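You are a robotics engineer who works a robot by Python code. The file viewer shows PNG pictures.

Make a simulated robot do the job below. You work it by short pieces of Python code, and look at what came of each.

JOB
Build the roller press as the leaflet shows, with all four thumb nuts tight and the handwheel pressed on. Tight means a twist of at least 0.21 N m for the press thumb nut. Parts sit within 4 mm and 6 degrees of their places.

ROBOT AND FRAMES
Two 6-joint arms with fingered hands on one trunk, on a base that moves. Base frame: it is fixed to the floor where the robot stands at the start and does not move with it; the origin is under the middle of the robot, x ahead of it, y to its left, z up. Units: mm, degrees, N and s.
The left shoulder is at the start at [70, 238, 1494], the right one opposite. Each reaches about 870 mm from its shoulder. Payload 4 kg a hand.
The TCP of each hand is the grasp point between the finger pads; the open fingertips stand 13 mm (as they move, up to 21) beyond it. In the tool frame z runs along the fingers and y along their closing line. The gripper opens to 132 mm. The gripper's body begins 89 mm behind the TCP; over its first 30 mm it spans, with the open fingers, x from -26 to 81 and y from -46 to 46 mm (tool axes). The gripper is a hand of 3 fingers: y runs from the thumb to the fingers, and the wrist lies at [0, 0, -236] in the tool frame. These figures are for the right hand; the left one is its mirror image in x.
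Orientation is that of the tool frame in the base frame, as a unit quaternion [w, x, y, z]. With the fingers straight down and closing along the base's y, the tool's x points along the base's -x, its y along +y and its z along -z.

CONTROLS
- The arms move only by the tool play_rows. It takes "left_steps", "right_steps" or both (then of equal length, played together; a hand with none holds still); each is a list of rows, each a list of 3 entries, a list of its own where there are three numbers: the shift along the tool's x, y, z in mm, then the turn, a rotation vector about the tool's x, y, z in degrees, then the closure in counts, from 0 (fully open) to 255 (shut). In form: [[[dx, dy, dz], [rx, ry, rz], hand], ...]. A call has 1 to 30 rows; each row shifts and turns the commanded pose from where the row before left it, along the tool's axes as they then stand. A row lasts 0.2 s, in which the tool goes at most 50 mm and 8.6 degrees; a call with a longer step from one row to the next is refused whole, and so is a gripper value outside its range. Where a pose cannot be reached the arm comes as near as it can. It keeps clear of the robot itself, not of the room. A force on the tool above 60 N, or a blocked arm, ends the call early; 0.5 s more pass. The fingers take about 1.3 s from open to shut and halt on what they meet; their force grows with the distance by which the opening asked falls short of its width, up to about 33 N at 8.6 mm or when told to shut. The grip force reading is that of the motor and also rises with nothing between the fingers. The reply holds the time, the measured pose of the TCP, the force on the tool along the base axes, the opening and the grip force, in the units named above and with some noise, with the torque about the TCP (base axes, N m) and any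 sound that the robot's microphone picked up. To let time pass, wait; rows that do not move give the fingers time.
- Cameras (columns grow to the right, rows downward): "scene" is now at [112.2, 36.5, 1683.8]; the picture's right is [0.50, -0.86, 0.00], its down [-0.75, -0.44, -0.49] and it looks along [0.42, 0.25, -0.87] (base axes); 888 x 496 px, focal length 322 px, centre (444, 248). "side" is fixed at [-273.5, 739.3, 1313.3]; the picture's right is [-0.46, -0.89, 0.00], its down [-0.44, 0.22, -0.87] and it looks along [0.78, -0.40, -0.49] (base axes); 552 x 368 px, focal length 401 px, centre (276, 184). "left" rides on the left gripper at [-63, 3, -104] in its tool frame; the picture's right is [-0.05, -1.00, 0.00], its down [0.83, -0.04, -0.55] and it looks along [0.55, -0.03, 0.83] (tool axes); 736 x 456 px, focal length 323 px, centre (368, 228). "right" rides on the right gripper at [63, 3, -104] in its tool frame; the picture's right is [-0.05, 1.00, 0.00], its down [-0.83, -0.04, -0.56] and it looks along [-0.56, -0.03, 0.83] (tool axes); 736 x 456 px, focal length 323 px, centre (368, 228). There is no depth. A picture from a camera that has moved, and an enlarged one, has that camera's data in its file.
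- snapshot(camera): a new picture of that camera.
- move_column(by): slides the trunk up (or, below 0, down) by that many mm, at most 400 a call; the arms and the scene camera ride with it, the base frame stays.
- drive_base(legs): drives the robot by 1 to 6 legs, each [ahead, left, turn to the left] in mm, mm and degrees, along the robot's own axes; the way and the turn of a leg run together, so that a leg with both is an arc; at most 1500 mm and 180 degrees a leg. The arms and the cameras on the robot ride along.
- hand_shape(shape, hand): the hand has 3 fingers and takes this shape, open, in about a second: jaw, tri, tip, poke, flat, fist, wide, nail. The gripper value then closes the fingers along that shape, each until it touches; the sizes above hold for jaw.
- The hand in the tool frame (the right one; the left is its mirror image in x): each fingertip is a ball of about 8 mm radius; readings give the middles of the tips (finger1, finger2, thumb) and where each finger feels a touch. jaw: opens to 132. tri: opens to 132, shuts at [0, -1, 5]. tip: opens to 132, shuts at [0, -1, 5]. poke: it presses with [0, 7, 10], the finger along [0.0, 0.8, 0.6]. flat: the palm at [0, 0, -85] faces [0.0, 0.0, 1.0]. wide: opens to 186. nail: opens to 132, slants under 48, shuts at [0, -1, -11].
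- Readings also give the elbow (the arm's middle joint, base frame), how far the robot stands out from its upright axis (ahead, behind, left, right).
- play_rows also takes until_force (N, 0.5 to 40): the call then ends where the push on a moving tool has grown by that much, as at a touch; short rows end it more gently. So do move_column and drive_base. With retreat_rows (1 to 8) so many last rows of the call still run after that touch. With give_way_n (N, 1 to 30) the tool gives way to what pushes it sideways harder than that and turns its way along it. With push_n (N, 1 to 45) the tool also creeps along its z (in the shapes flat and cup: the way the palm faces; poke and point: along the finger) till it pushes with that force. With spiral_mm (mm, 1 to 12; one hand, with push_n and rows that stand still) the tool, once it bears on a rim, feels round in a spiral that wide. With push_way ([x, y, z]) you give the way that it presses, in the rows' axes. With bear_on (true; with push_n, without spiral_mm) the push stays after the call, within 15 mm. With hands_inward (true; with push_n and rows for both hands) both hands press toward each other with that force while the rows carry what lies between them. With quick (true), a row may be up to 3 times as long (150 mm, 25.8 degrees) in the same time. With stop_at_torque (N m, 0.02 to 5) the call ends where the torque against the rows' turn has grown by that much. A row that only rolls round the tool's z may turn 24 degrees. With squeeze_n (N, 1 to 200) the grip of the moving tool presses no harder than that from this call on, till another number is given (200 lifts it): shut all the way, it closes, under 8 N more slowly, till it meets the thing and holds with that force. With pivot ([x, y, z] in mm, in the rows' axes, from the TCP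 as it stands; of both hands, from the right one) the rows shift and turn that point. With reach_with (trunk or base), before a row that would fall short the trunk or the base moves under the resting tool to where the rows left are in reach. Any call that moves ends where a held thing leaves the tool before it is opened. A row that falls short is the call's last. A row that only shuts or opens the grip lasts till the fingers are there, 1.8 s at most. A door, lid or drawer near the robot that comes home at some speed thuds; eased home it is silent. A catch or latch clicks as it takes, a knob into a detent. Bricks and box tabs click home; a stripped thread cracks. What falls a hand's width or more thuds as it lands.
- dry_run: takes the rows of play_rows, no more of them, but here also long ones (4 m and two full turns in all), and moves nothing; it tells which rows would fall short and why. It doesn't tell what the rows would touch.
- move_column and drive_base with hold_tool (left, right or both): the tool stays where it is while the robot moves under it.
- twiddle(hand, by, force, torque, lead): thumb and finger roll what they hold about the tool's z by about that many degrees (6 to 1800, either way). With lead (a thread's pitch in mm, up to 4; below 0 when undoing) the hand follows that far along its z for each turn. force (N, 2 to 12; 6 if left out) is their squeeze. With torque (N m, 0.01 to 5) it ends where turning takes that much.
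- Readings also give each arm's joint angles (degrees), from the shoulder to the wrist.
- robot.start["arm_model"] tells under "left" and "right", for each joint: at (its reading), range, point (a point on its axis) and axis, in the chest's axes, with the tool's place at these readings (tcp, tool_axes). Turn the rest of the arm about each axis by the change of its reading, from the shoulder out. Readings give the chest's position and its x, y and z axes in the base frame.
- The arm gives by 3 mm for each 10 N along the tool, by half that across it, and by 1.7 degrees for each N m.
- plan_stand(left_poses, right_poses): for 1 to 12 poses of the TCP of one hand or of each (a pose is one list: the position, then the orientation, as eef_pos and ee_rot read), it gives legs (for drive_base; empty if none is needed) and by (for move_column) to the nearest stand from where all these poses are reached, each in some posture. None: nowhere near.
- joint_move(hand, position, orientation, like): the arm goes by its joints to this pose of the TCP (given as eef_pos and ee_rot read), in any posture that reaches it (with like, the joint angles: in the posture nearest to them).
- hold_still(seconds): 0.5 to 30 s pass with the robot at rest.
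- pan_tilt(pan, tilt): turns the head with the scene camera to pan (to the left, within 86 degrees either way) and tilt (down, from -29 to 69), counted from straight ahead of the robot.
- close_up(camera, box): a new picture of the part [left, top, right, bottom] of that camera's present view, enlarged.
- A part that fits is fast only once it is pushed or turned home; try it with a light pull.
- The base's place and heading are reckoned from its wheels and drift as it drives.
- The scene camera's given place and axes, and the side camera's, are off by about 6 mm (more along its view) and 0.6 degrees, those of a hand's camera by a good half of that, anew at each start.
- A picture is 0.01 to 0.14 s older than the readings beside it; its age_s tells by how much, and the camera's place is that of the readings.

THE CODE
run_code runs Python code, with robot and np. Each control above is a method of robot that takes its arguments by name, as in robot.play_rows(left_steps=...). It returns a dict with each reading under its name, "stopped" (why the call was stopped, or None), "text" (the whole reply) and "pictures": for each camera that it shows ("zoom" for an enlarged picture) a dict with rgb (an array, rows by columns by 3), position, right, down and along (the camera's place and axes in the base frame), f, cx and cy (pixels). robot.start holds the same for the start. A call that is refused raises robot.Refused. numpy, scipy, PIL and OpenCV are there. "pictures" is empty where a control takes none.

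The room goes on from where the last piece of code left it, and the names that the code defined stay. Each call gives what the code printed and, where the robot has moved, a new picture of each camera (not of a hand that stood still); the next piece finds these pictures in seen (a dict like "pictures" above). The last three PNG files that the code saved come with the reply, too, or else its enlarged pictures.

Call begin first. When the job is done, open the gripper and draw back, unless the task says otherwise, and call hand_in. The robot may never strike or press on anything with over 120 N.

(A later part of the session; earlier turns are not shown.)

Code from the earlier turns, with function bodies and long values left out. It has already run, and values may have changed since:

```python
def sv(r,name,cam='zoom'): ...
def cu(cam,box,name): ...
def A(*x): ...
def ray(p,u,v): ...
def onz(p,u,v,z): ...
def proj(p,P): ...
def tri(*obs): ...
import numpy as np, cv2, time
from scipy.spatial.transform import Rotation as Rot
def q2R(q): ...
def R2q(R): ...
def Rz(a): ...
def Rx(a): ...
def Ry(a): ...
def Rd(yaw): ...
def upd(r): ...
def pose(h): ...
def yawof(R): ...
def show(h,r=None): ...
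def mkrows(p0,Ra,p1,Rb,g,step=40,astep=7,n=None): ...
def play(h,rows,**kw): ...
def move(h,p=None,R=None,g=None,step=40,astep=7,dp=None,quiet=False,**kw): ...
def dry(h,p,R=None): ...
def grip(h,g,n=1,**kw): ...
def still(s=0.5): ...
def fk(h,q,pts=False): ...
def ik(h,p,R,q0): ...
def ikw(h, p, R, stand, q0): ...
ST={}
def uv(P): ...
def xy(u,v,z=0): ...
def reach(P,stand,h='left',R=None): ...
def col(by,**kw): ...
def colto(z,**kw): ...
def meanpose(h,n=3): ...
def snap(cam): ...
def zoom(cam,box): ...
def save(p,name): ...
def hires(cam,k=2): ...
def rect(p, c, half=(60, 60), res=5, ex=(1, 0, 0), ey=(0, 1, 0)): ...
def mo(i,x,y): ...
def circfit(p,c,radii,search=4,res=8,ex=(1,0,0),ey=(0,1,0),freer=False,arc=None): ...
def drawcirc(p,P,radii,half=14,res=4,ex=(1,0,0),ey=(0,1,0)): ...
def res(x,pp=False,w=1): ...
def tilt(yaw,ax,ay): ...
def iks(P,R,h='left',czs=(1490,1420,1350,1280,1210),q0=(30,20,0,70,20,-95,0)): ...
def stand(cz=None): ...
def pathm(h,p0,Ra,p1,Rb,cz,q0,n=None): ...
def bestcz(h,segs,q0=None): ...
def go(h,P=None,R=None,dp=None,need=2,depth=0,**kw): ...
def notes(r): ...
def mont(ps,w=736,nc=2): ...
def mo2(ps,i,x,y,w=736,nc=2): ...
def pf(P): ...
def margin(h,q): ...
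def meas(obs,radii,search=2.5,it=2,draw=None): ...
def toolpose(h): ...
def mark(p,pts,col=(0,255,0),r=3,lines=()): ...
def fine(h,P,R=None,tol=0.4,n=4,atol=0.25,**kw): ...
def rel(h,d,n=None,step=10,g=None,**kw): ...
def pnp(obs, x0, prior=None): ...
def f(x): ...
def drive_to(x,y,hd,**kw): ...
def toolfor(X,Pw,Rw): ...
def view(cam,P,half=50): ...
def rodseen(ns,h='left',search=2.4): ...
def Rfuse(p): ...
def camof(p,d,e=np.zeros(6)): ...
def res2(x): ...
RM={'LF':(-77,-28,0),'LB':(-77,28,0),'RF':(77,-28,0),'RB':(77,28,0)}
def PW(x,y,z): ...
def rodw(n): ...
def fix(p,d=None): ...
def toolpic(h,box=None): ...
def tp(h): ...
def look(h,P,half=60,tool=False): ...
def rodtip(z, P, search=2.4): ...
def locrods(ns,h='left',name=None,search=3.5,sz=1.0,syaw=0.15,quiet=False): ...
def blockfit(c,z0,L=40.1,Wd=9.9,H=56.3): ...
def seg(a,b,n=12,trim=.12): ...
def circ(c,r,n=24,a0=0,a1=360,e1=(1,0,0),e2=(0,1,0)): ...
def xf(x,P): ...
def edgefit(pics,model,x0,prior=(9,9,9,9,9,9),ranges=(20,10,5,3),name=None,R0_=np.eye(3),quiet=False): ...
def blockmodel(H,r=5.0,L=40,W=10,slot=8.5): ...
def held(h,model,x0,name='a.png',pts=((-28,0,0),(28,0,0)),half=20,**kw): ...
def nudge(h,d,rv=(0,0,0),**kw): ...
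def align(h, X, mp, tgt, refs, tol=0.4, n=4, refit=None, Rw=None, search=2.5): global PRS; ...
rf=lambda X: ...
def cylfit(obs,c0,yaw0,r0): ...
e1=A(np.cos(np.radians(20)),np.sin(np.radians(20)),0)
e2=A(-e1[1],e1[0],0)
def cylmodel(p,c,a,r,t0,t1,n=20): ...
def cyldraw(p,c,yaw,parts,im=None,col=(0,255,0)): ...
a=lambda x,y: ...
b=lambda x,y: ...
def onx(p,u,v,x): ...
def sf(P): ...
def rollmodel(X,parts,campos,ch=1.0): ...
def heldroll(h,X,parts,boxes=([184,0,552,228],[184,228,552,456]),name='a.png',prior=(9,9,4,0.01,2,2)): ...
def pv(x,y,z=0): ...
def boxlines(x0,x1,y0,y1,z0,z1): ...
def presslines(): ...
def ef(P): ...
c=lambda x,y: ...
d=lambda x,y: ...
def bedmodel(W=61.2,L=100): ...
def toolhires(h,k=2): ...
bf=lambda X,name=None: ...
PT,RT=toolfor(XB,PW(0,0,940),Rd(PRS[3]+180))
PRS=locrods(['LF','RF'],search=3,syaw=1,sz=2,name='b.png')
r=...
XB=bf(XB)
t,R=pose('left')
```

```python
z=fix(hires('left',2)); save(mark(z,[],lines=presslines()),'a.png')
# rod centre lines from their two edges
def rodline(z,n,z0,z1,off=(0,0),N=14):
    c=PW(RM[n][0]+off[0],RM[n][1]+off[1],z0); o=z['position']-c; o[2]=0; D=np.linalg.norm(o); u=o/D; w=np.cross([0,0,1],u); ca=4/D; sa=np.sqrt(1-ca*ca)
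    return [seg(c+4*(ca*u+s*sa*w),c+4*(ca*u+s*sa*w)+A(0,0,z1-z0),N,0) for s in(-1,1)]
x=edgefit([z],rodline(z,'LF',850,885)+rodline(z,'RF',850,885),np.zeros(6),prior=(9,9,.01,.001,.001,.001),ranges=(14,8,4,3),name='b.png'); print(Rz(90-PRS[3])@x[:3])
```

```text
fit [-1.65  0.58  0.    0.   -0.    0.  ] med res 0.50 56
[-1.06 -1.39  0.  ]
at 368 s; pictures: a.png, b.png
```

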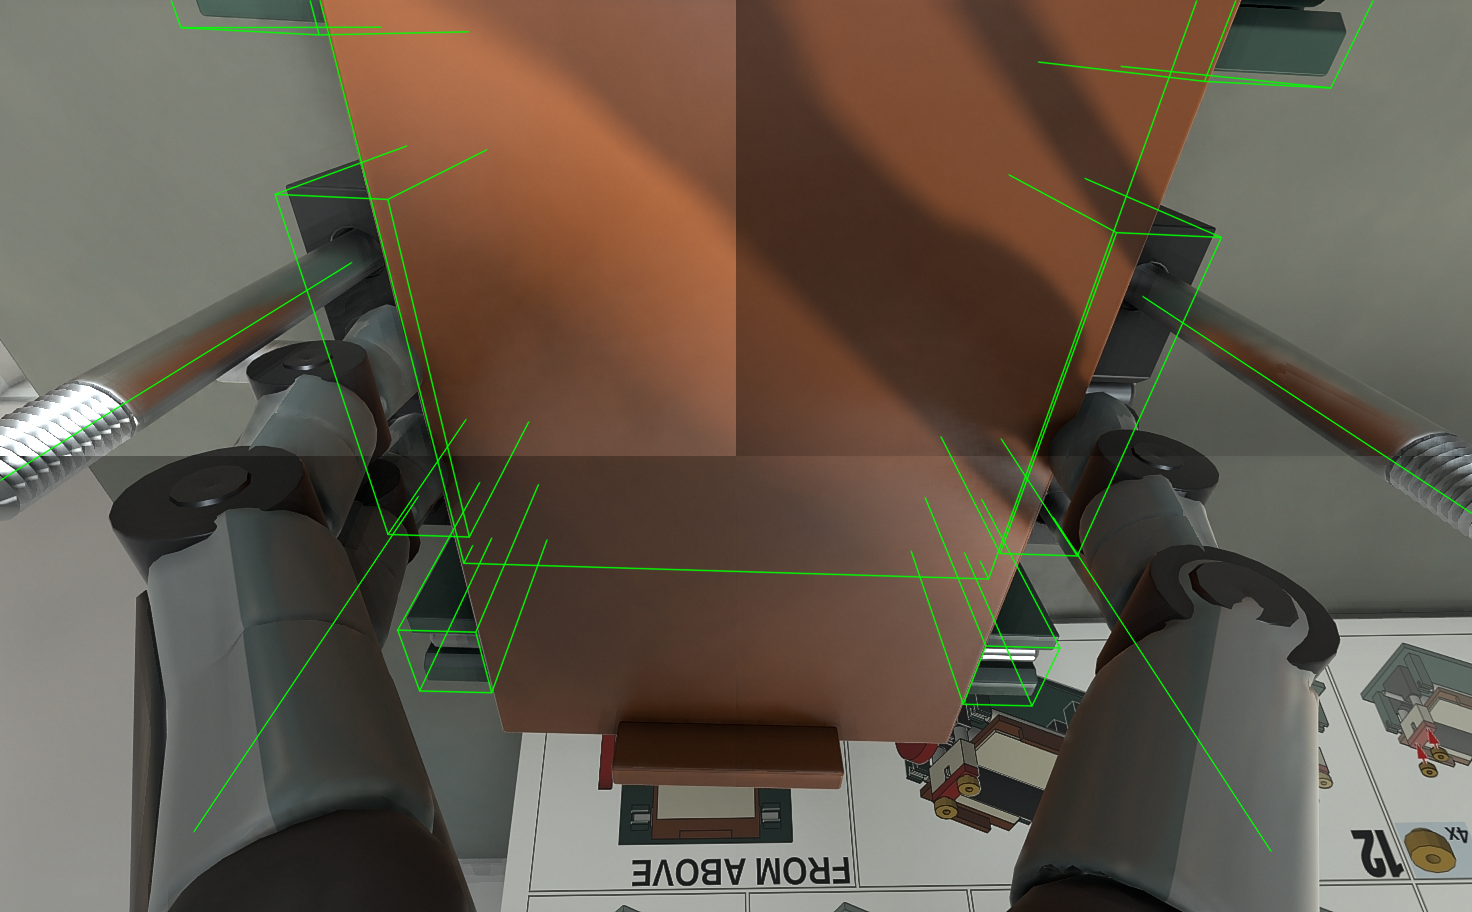

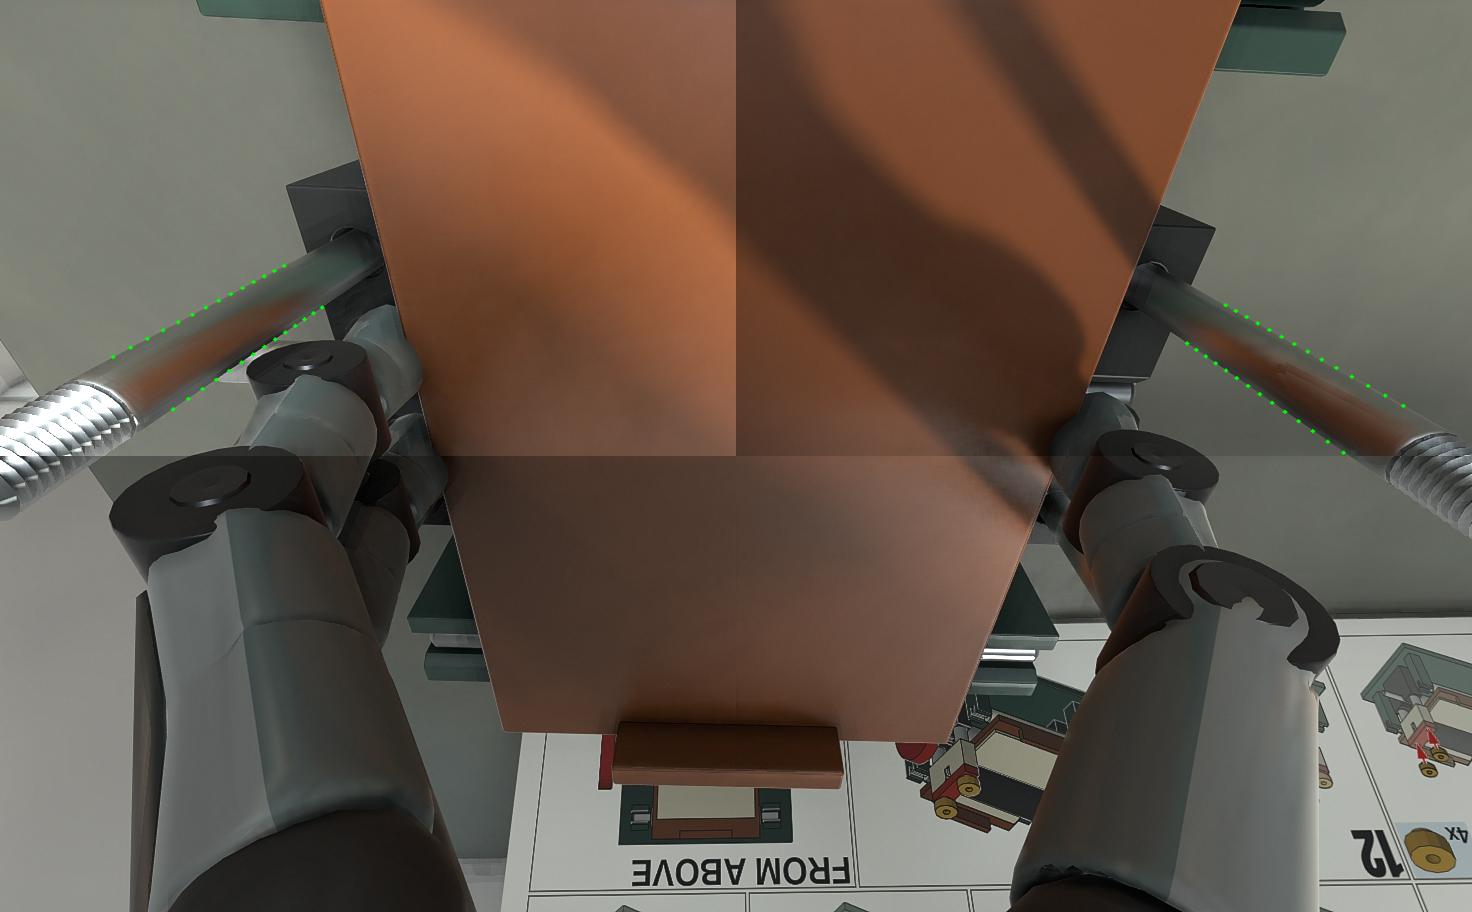

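```python
pts=[((287,186),(87,-40,832.4)),((1215,229),(-87,-40,832.4)),((1326,74),(-86.7,-65.3,840.6)),((201,15),(86.7,-65.3,840.6)),((409,620),(86.7,65.3,840.6)),((427,678),(86.7,90,840.6)),((1058,637),(-86.7,65.3,840.6)),((1034,693),(-86.7,90,840.6))]
x,e=pnp([(z,u,PW(*m)-PW(0,0,840)) for u,m in pts],np.r_[PW(0,0,840),0,0,0],prior=(9,9,9,.1,.1,.3)); print(Rz(90-PRS[3])@(x[:3]-PW(0,0,840)),x[3:],e.round(1))
t,R=z['tcp']; print('bed off',Rz(90-PRS[3])@(t+R@XB[:3]-x[:3]))
```

```text
[-0.96 -1.18 -2.84] [-0.01 -0.04  0.04] [ 0.3 -1.2  4.6 -2.1 -2.1  1.3 -0.4  1.7 -1.8 -1.3  0.9  1.1  0.7 -0.9 -2.6  0.7 -0.2  0.1 -0.3 -0.1 -0.4  0.1]
bed off [ 0.82 -2.14 11.89]
at 368 s; pictures: none, as the robot has not moved
```

```python
nudge('left',A(0,0,1.5)); nudge('left',pv(-.5,2.2)); show('left')
r=rel('left',[0,0,-5],step=.7,until_force=4); still(.5); print(ST['left_mean force'])
z=fix(hires('left',2)); t,R=z['tcp']
PRS[2]-=2.8
x=edgefit([z],rodline(z,'LF',850,885)+rodline(z,'RF',850,885),np.zeros(6),prior=(9,9,.01,.001,.001,.001),ranges=(14,8,4,3)); print('rods',Rz(90-PRS[3])@x[:3],'bed',Rz(90-PRS[3])@(t+R@XB[:3]-PW(0,0,848.5)))
rows=[[[0,0,0],[0,0,0],g] for g in (40,30,25,20,15,10,5,0,0)]
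r=play('left',rows); notes(r); show('left')
save(view('side',PW(0,0,845),85),'a.png')
```

```text
left t 369.3 p [644.6  39.3 850.2] yaw -162.3 z [-0.  0. -1.] F [-0.6, 0.4, -3.3] T [0.01, -0.02, 0.01] w 118.8 gf 22.6 stop None
  >> stopped in row 8 (left hand): the force on the tool changed by as much as was asked; the commanded pose now lies on the row's line, as far along as the tool got
left t 371.4 p [643.3  39.5 849.6] yaw -162.3 z [-0.    0.01 -1.  ] F [0.5, 1.1, -0.8] T [0.1, 0.03, 0.03] w 118.8 gf 21.9 stop stopped in row 8 (left hand): the force on the tool changed by as much as was asked; the commanded pose now lies on the row's line, as far along as the tool got
[0.04, 0.66, -0.77]
fit [-1.86  0.22  0.    0.   -0.   -0.  ] med res 0.50 56
rods [-0.78 -1.7   0.  ] bed [-0.75 -1.34  4.25]
left t 374.1 p [644.   39.  847.9] yaw -162.4 z [ 0. -0. -1.] F [-0.2, 0.7, -0.5] T [-0.03, 0.0, 0.0] w 131.3 gf 0.0 stop None
at 374 s; pictures: scene, left, side, a.png
```

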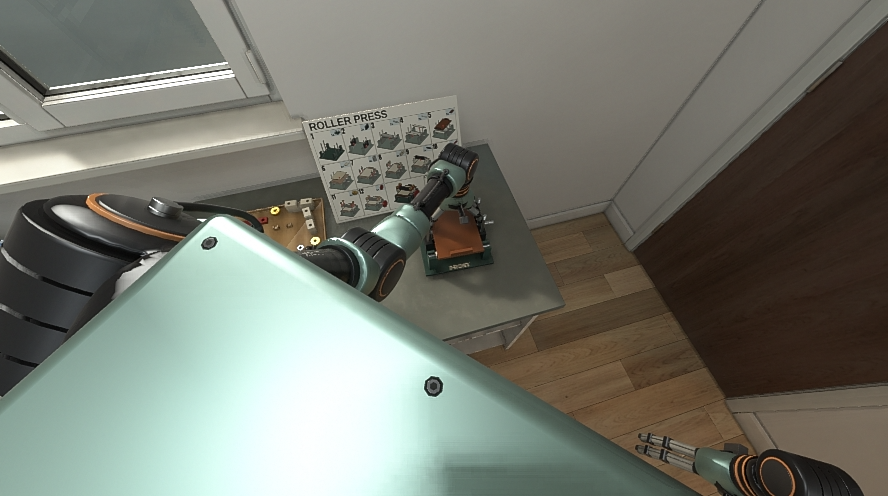

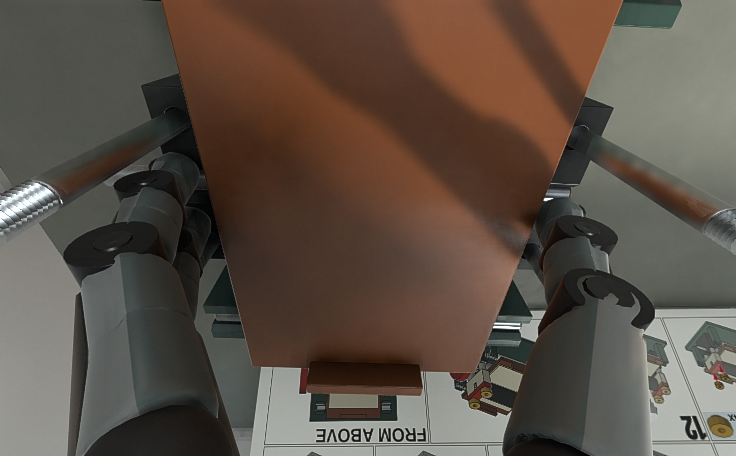

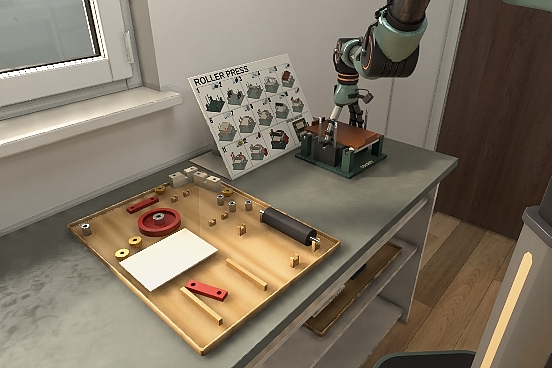

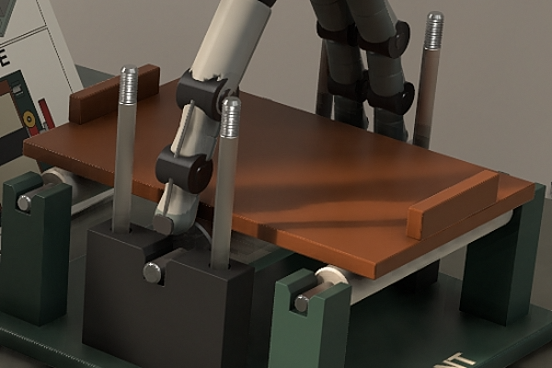

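```python
r=col(90,until_force=4); show('left')
go('left',PW(0,-45,1010),Rd(PRS[3]+180))
PRS=locrods(['LF','RF','LB','RB'],search=4,syaw=1,sz=3,name='b.png')
z=fix(hires('left',2))
def platemodel(W,L,gap=0): 
    m=[seg((s*W,-L,0),(s*W,-45,0),8) for s in(-1,1)]+[seg((s*W,45,0),(s*W,L,0),8) for s in(-1,1)]
    for s in(-1,1): m+=[seg((gap,s*L,0),(W,s*L,0),8),seg((-gap,s*L,0),(-W,s*L,0),8)]
    return m
x=edgefit([z],platemodel(62,100,33),np.r_[PW(0,0,848.5),0,0,0],prior=(9,9,3,.1,.1,3),R0_=Rz(PRS[3]-90),name='a.png'); print('bed off',Rz(90-PRS[3])@(x[:3]-PW(0,0,848.5)),x[3:])
```

```text
>> right hand out of reach, approached as far as the arm can: row 1
left t 379.5 p [643.2  39.4 927.6] yaw -162.4 z [ 0. -0. -1.] F [0.1, -0.3, 0.7] T [0.0, 0.03, 0.0] w 131.3 gf 0.0 stop None
left t 380.7 p [ 601.8   26.7 1006.2] yaw -161.8 z [ 0. -0. -1.] F [0.5, 1.0, 0.1] T [-0.02, -0.03, -0.01] w 131.3 gf 0.0 stop None
press [642.85  41.84 907.34  17.88] shift [-0.99  1.34  0.77 -0.06] res [ 0.  -0.1 -0.   0.  -0.   0.1  0.1 -0.1  0.3 -0.1]
fit [644.01  41.32 848.29  -0.01   0.05  -0.29] med res 0.37 64
bed off [0.85 0.94 1.65] [-0.01  0.05 -0.29]
at 381 s; pictures: scene, right, left, side, b.png, a.png
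```

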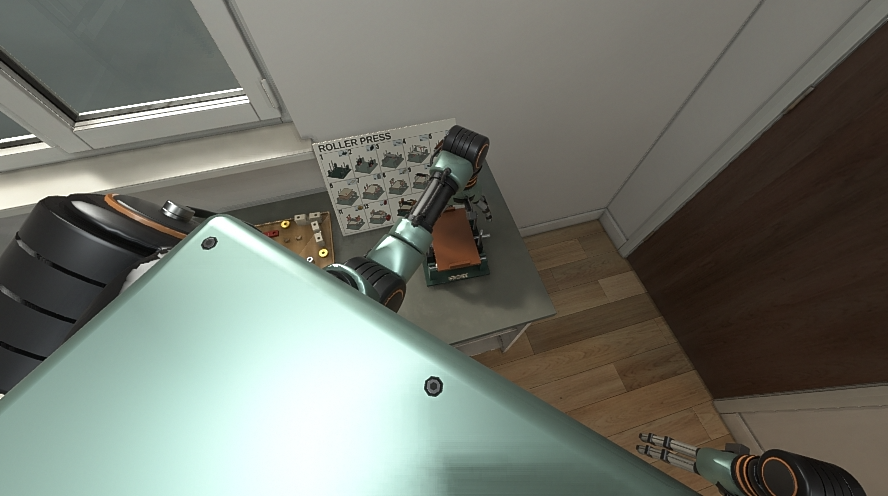

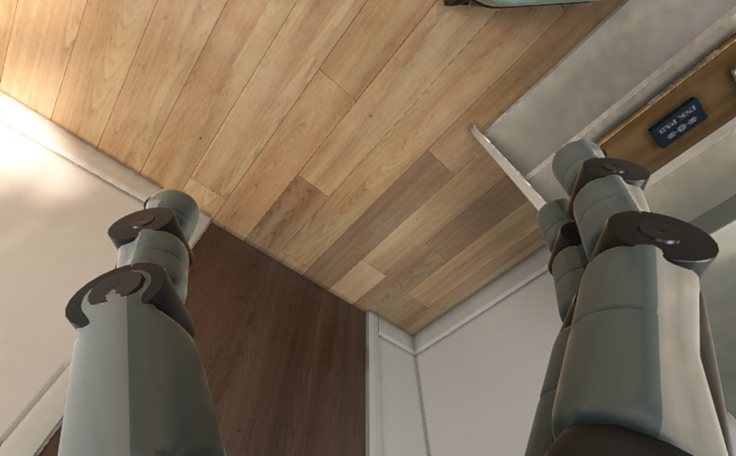

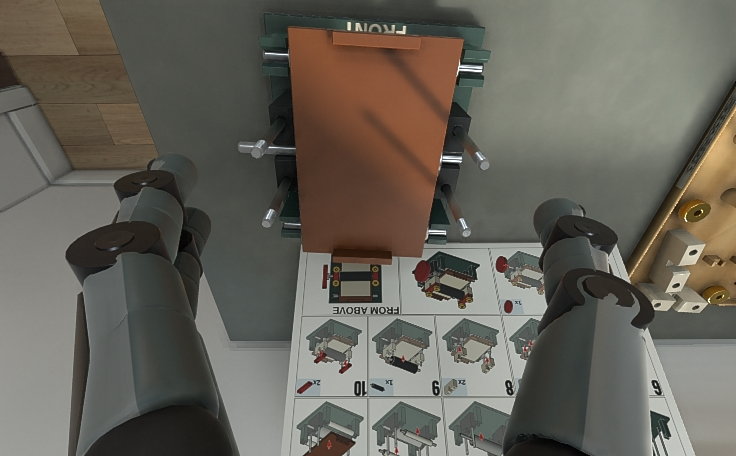

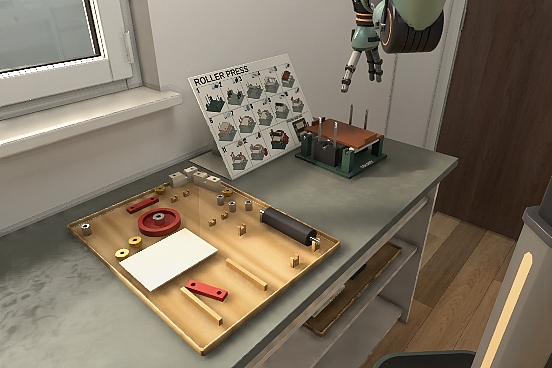

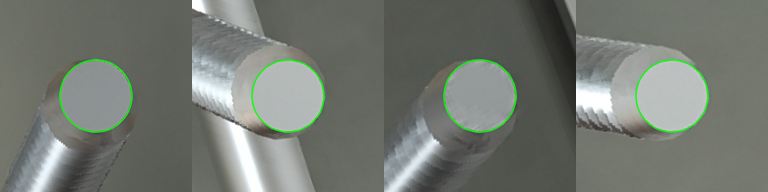

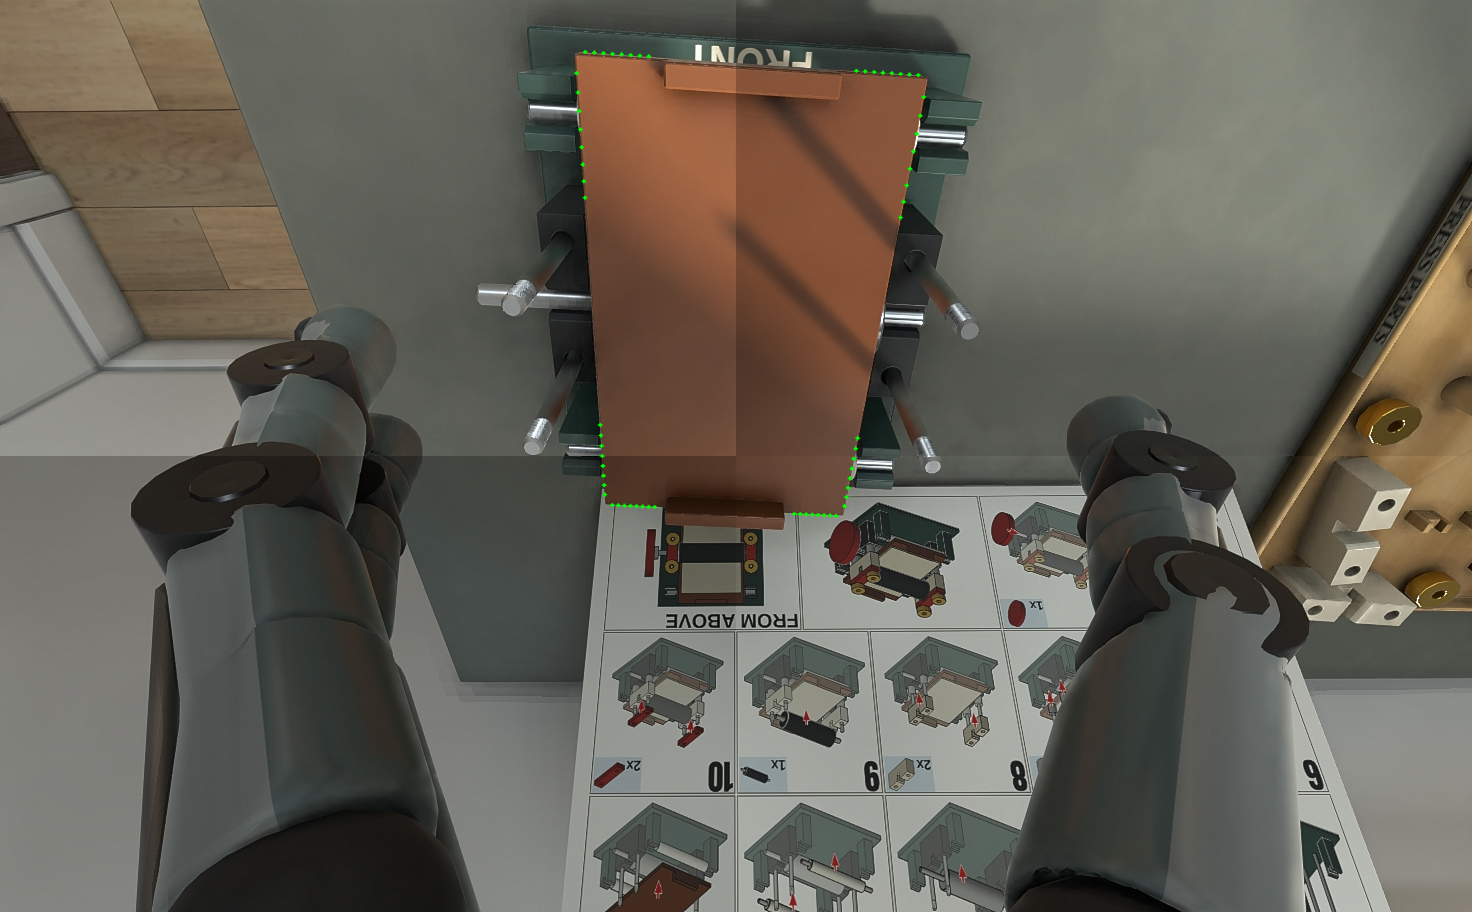

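```python
go('left',[580,170,1000],Rd(215))
drive_to(-25,200,-4); show('left')
SHC=590.5*e1+472*e2+A(0,0,784)
go('left',SHC+A(0,0,110),Rd(290)); print(ST['left_joint angles'])
z=fix(hires('left',2)); save(z,'a.png')
save(view('side',SHC-50*e1+70*e2,25),'b.png')
print([ef(onz(z,*u,784)) for u in [(736,200)]])
```

```text
left t 382.0 p [581.1 170.4 998.6] yaw -144.8 z [ 0.01  0.   -1.  ] F [-0.5, 0.6, -0.6] T [-0.01, 0.03, -0.02] w 131.3 gf 0.0 stop None
base [-26.0, 201.2, -4.4] None
left t 384.9 p [444.2 511.5 998.3] yaw -124.8 z [ 0.    0.01 -1.  ] F [-0.1, 0.2, 0.2] T [0.02, -0.03, -0.02] w 131.3 gf 0.0 stop None
left t 387.0 p [392.5 647.5 894.7] yaw -70.0 z [ 0. -0. -1.] F [-0.1, -0.2, -0.3] T [-0.01, -0.01, 0.05] w 131.3 gf 0.1 stop None
[-4.2, 35.2, 0.0, 78.8, 36.2, -76.4, 17.8]
[array([593.  , 454.11, 784.  ])]
at 387 s; pictures: scene, right, left, side, a.png, b.png
```

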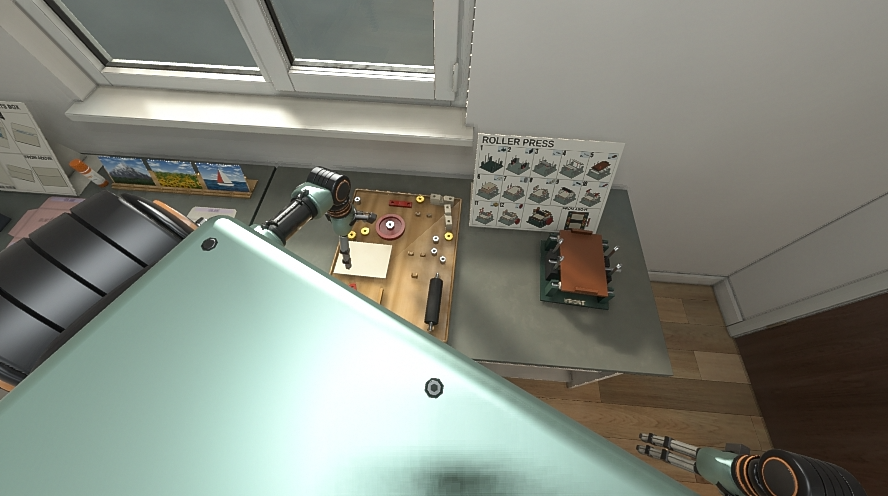

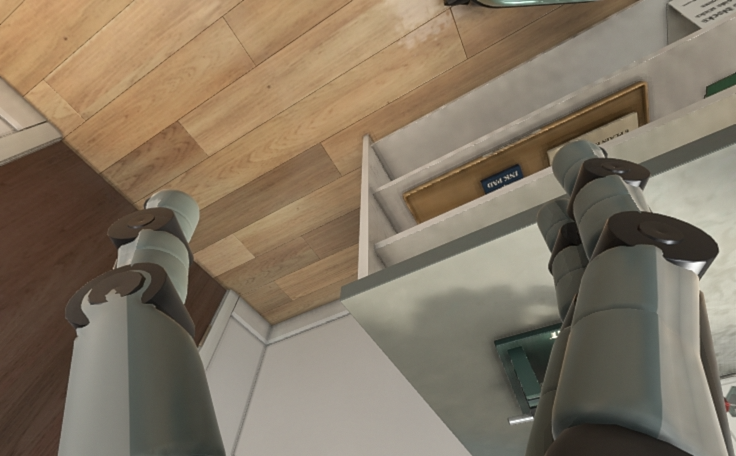

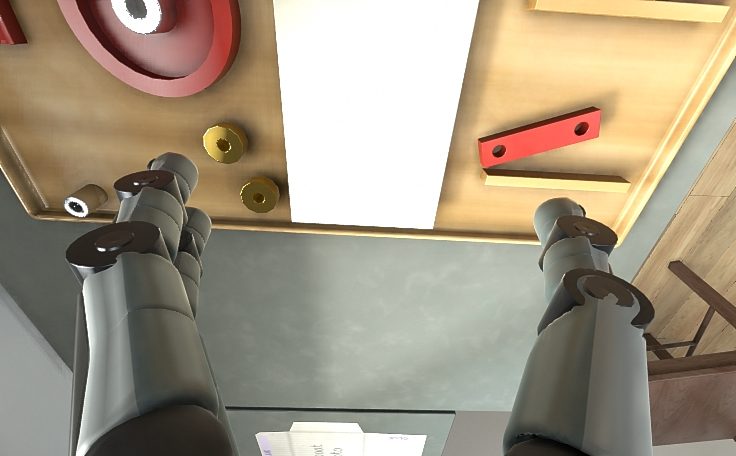

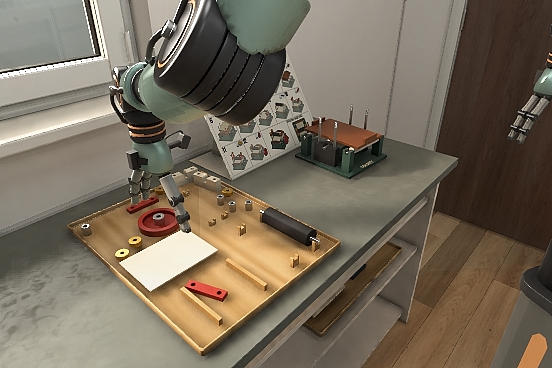

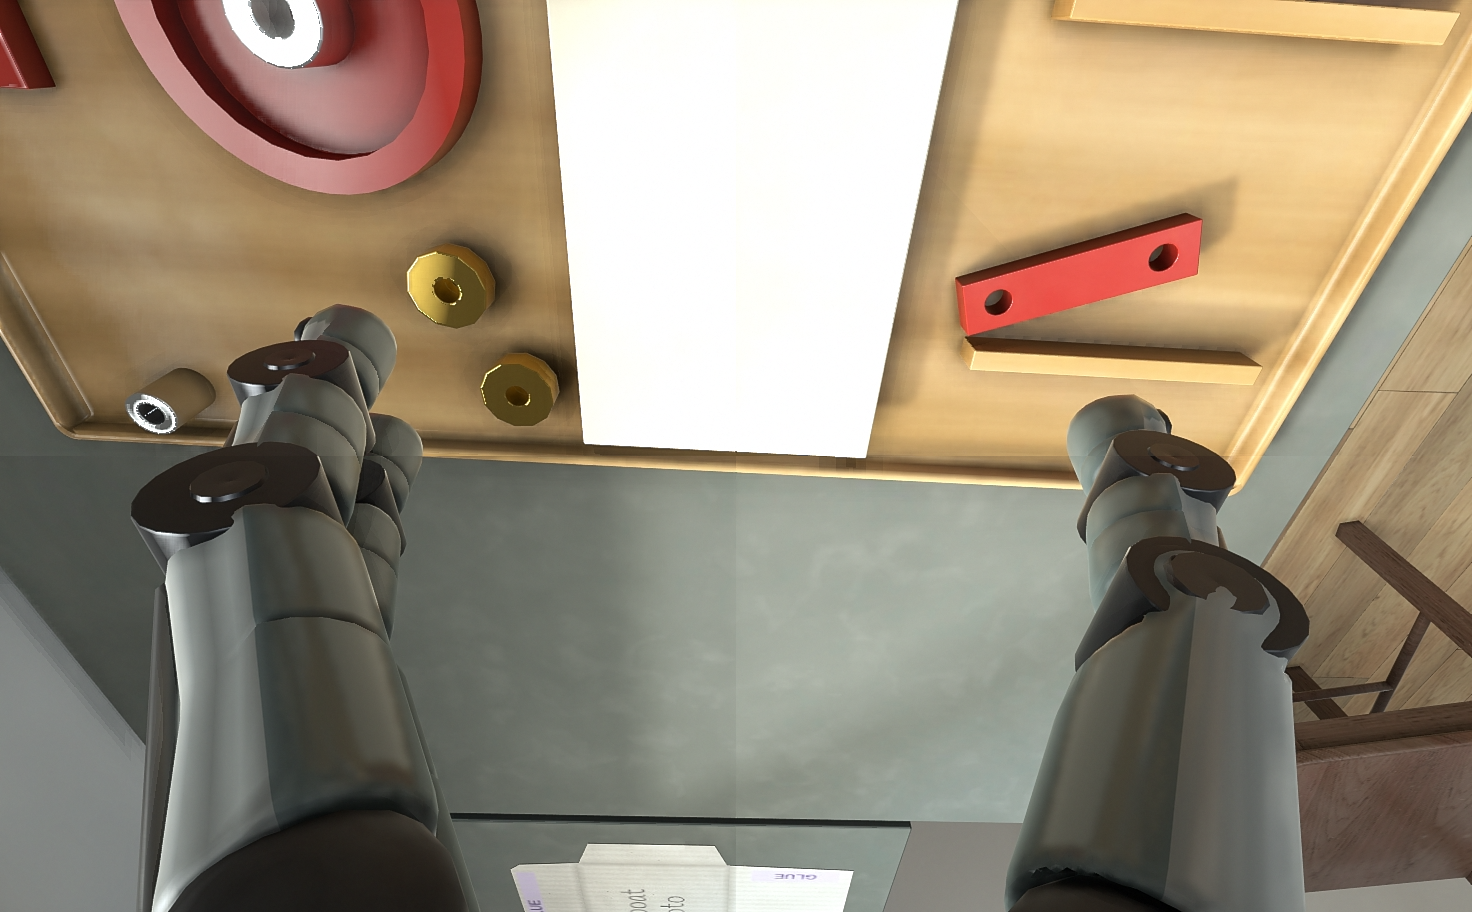

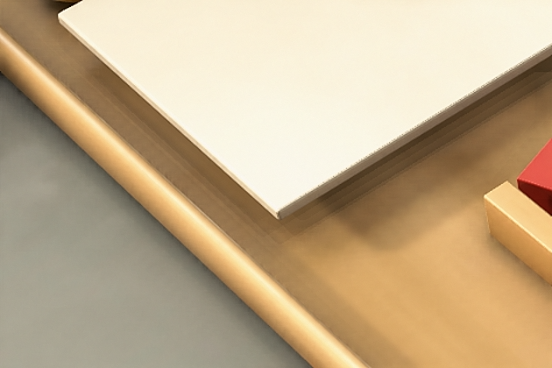

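```python
for n,u in [('far',(546,0)),('farL',(584,443)),('near',(958,0)),('nearL',(866,457))]: print(n,ef(onz(z,*u,783.5)))
fl,nl=ef(onz(z,584,443,783.5)),ef(onz(z,866,457,783.5))
SHC=(fl[0]+nl[0])/2*e1+((fl[1]+nl[1])/2-79)*e2+A(0,0,783.5)
grip('left',120,n=2)
go('left',SHC+A(0,0,45),Rd(290)); col(-23)
r=rel('left',[0,0,-14],step=0.6,until_force=1.8); still(.5); print(ST['left_mean force'],ST.get('left_touch'))
def sheetmodel(W,L): return [seg((-65,s*W,0),(-30,s*W,0),10) for s in(-1,1)]+[seg((35,s*W,0),(L,s*W,0),12) for s in(-1,1)]+[seg((L,-40,0),(L,40,0),14)]
zt=toolhires('left')
for W in(55,56,57): XS=edgefit([zt],sheetmodel(W,79),[0,0,13,0,0,0],prior=(9,9,9,.2,.2,2),name='a.png',ranges=(25,15,8,4,3))
```

```text
far [648.11 404.43 783.5 ]
farL [649.16 549.64 783.5 ]
near [534.46 398.75 783.5 ]
nearL [535.43 550.3  783.5 ]
left t 389.1 p [392.6 647.2 894.7] yaw -70.0 z [ 0. -0. -1.] F [-0.3, -0.2, 0.5] T [-0.01, 0.03, -0.02] w 69.6 gf 0.2 stop None
left t 389.9 p [399.  642.1 830.2] yaw -70.0 z [-0. -0. -1.] F [-1.2, -0.1, -0.3] T [0.01, 0.01, 0.01] w 69.9 gf 0.1 stop None
  >> stopped in row 20 (left hand): the force on the tool changed by as much as was asked; the commanded pose now lies on the row's line, as far along as the tool got
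left t 395.4 p [398.  641.7 796. ] yaw -69.9 z [ 0. -0. -1.] F [0.2, 0.6, 1.0] T [0.04, -0.02, 0.04] w 69.9 gf 0.1 stop stopped in row 20 (left hand): the force on the tool changed by as much as was asked; the commanded pose now lies on the row's line, as far along as the tool got
[-0.44, 0.06, 1.07] [[-10.1, 44.3, 14.1], [13.1, 43.8, 13.0], None]
fit [-0.9  -3.31  9.41  0.01  0.19  0.54] med res 0.08 58
fit [ 1.78 -3.44 11.54  0.01  0.16  0.55] med res 0.07 58
fit [ 4.32 -3.56 13.62  0.01  0.18  0.55] med res 0.08 58
at 396 s; pictures: scene, right, left, side, a.png
```

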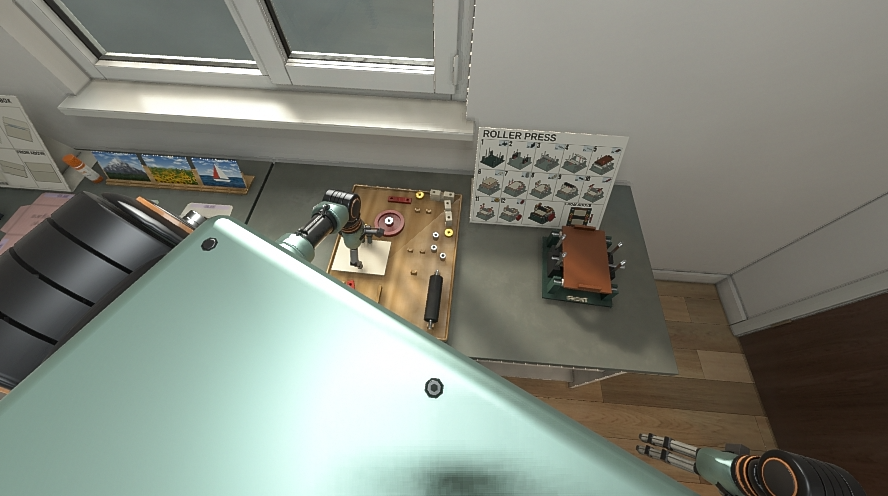

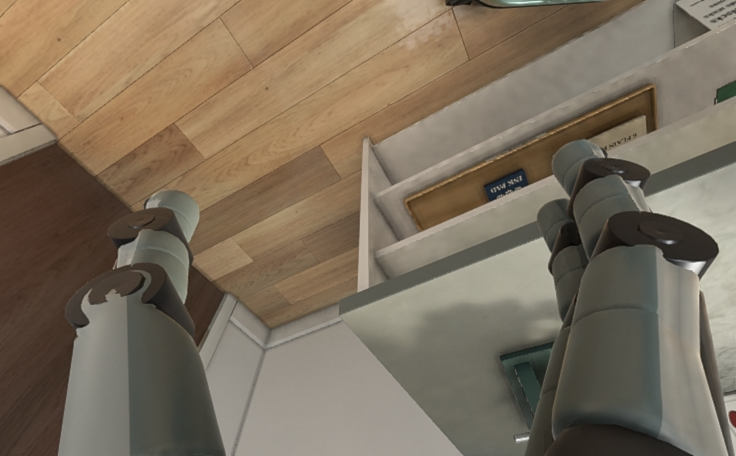

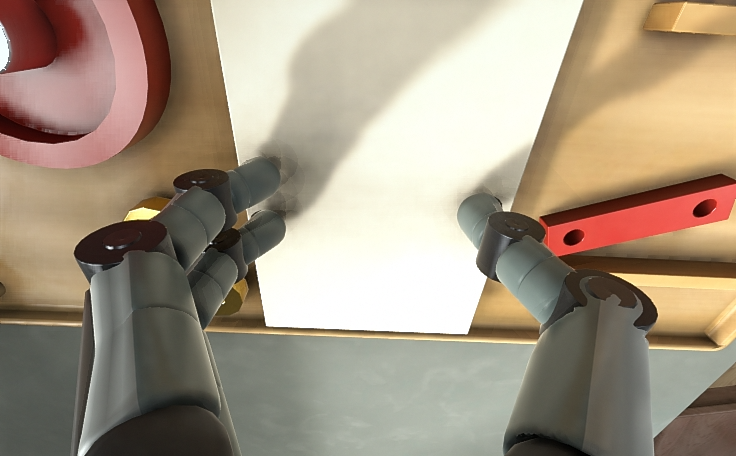

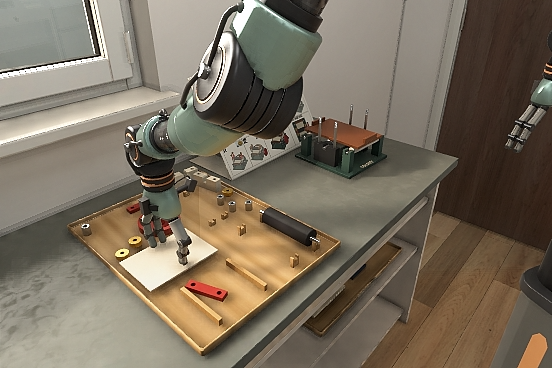

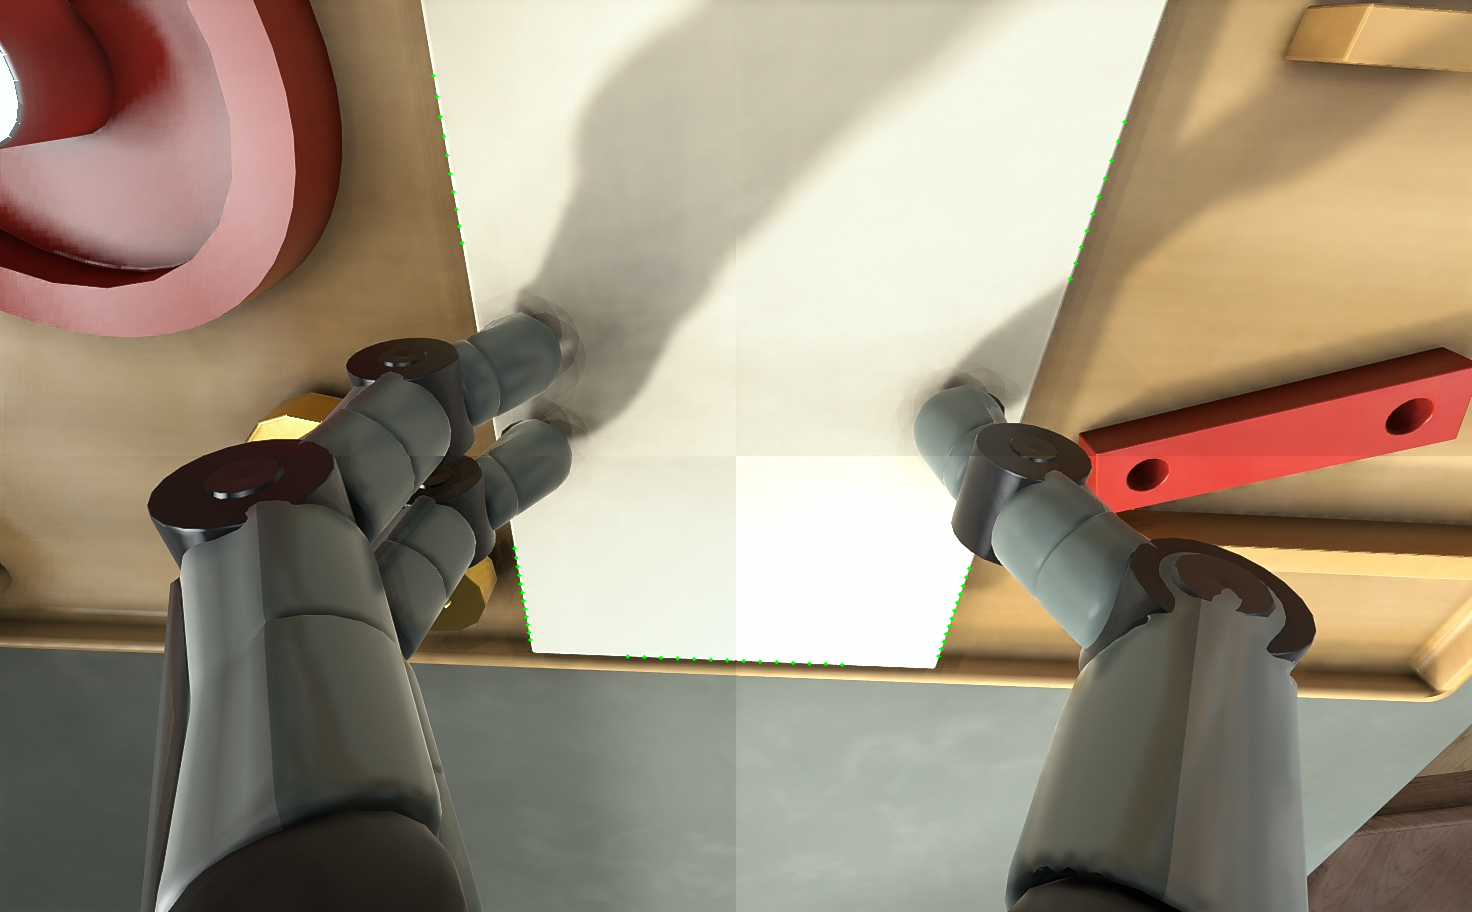

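```python
t,R=pose('left')
nudge('left',A(0,0,6)); grip('left',12,n=3)
nudge('left',R@A(3.8,-2.8,0),R@A(0,0,.5))
SM=sheetmodel(57,79.5)
sfit=lambda X,name=None,pr=(9,9,9,.2,.2,2): edgefit([toolhires('left')],SM,X,prior=pr,ranges=(20,8,4,3),name=name)
XS=sfit([0,-.7,19.6,0,0,0])
r=rel('left',[0,0,-(XS[2]-2.3)],step=1.5,until_force=2.5)
XS=sfit([0,-.7,2.3,0,0,0])
```

```text
left t 398.2 p [396.5 641.9 803.9] yaw -69.9 z [ 0. -0. -1.] F [0.1, 0.0, -0.1] T [-0.05, 0.03, 0.0] w 126.4 gf 0.1 stop None
fit [ 0.63 -0.02 20.45 -0.01  0.16  0.19] med res 0.09 58
left t 401.8 p [394.  645.1 785.1] yaw -70.5 z [-0. -0. -1.] F [0.3, -0.1, 0.4] T [-0.01, 0.0, 0.01] w 126.5 gf 0.1 stop None
fit [ 0.27 -0.9   1.67 -0.01  0.22 -0.  ] med res 0.05 58
at 402 s; pictures: scene, left, side, 929_zoom.png, 930_zoom.png, 931_zoom.png
```

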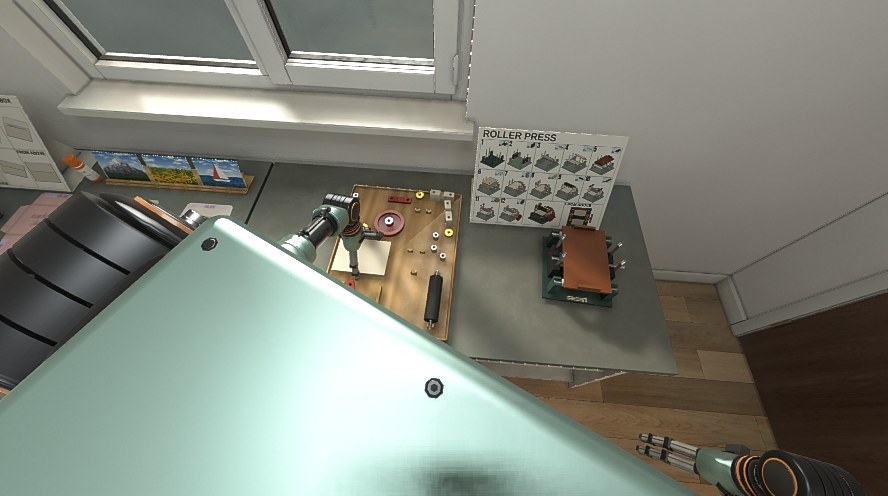

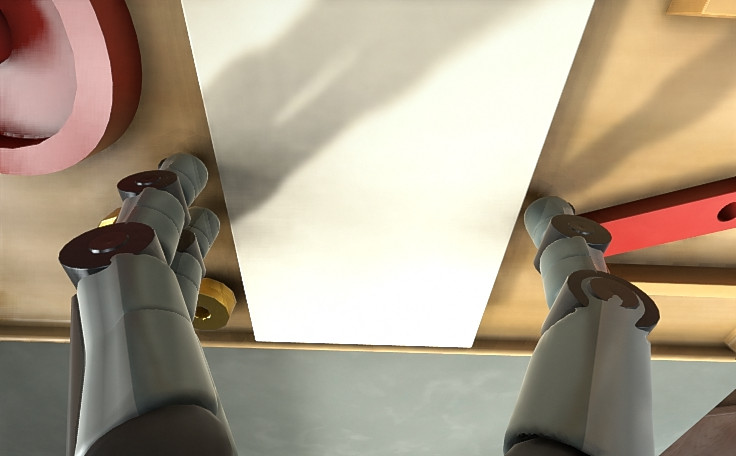

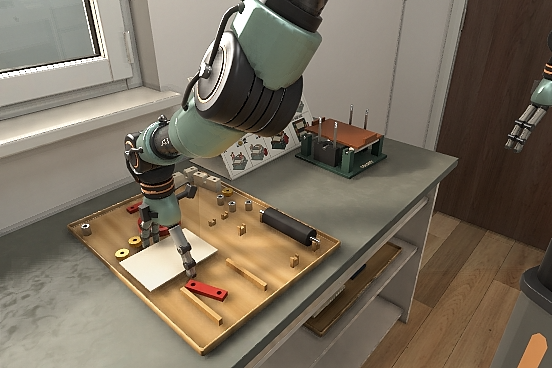

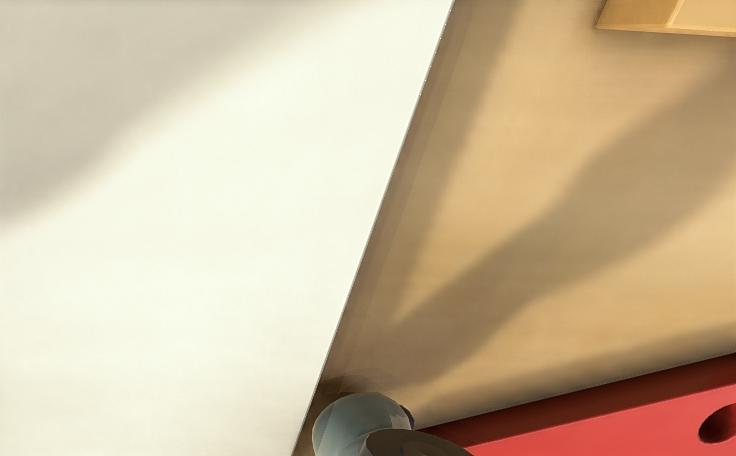

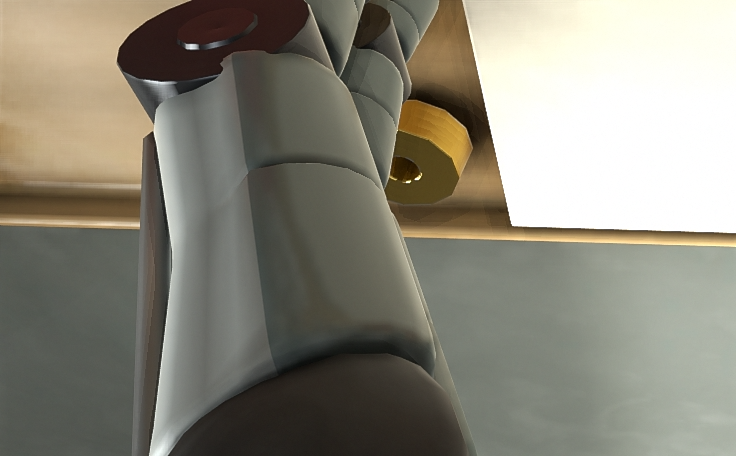

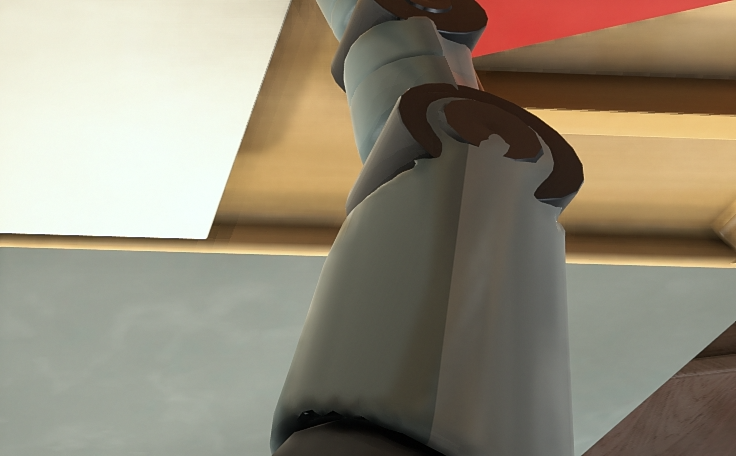

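```python
grip('left',255,squeeze_n=8); print(ST['left_touch'],ST['left_fingertips'])
col(10); still(1); show('left'); print(ST['left_mean force'],ST['left_touch'])
PR3=(9,9,9,3,3,3)
XS=sfit(XS,pr=PR3); still(4); XS=sfit(XS,pr=PR3); print(ST['left_touch'])
save(view('side',pose('left')[0],70),'b.png')
```

```text
left t 403.2 p [393.7 645.3 785.2] yaw -70.5 z [-0. -0. -1.] F [0.2, 0.0, -0.2] T [0.01, -0.02, -0.01] w 111.4 gf 8.0 stop None
[[-11.0, 56.1, 5.0], [11.8, 57.0, 4.7], [-0.1, -58.1, 3.3]] [[-12.4, 63.2, 4.6], [12.1, 62.8, 5.4], [-0.1, -65.6, 3.6]]
left t 405.0 p [394.3 644.4 793.1] yaw -70.5 z [-0. -0. -1.] F [-0.1, 0.2, 0.5] T [0.01, 0.03, 0.03] w 110.5 gf 7.5 stop None
[0.25, 0.07, -0.51] [[-11.8, 56.0, 6.7], [12.0, 56.0, 5.0], [0.6, -59.0, 4.1]]
fit [ 0.12 -0.89  1.49 -0.5   0.72 -0.03] med res 0.01 58
fit [ 0.08 -1.21  1.07 -0.32  1.23 -0.06] med res 0.00 58
[[-12.1, 56.6, 6.1], [11.9, 55.8, 5.4], [-0.4, -59.5, 2.7]]
at 409 s; pictures: scene, right, left, side, b.png
```

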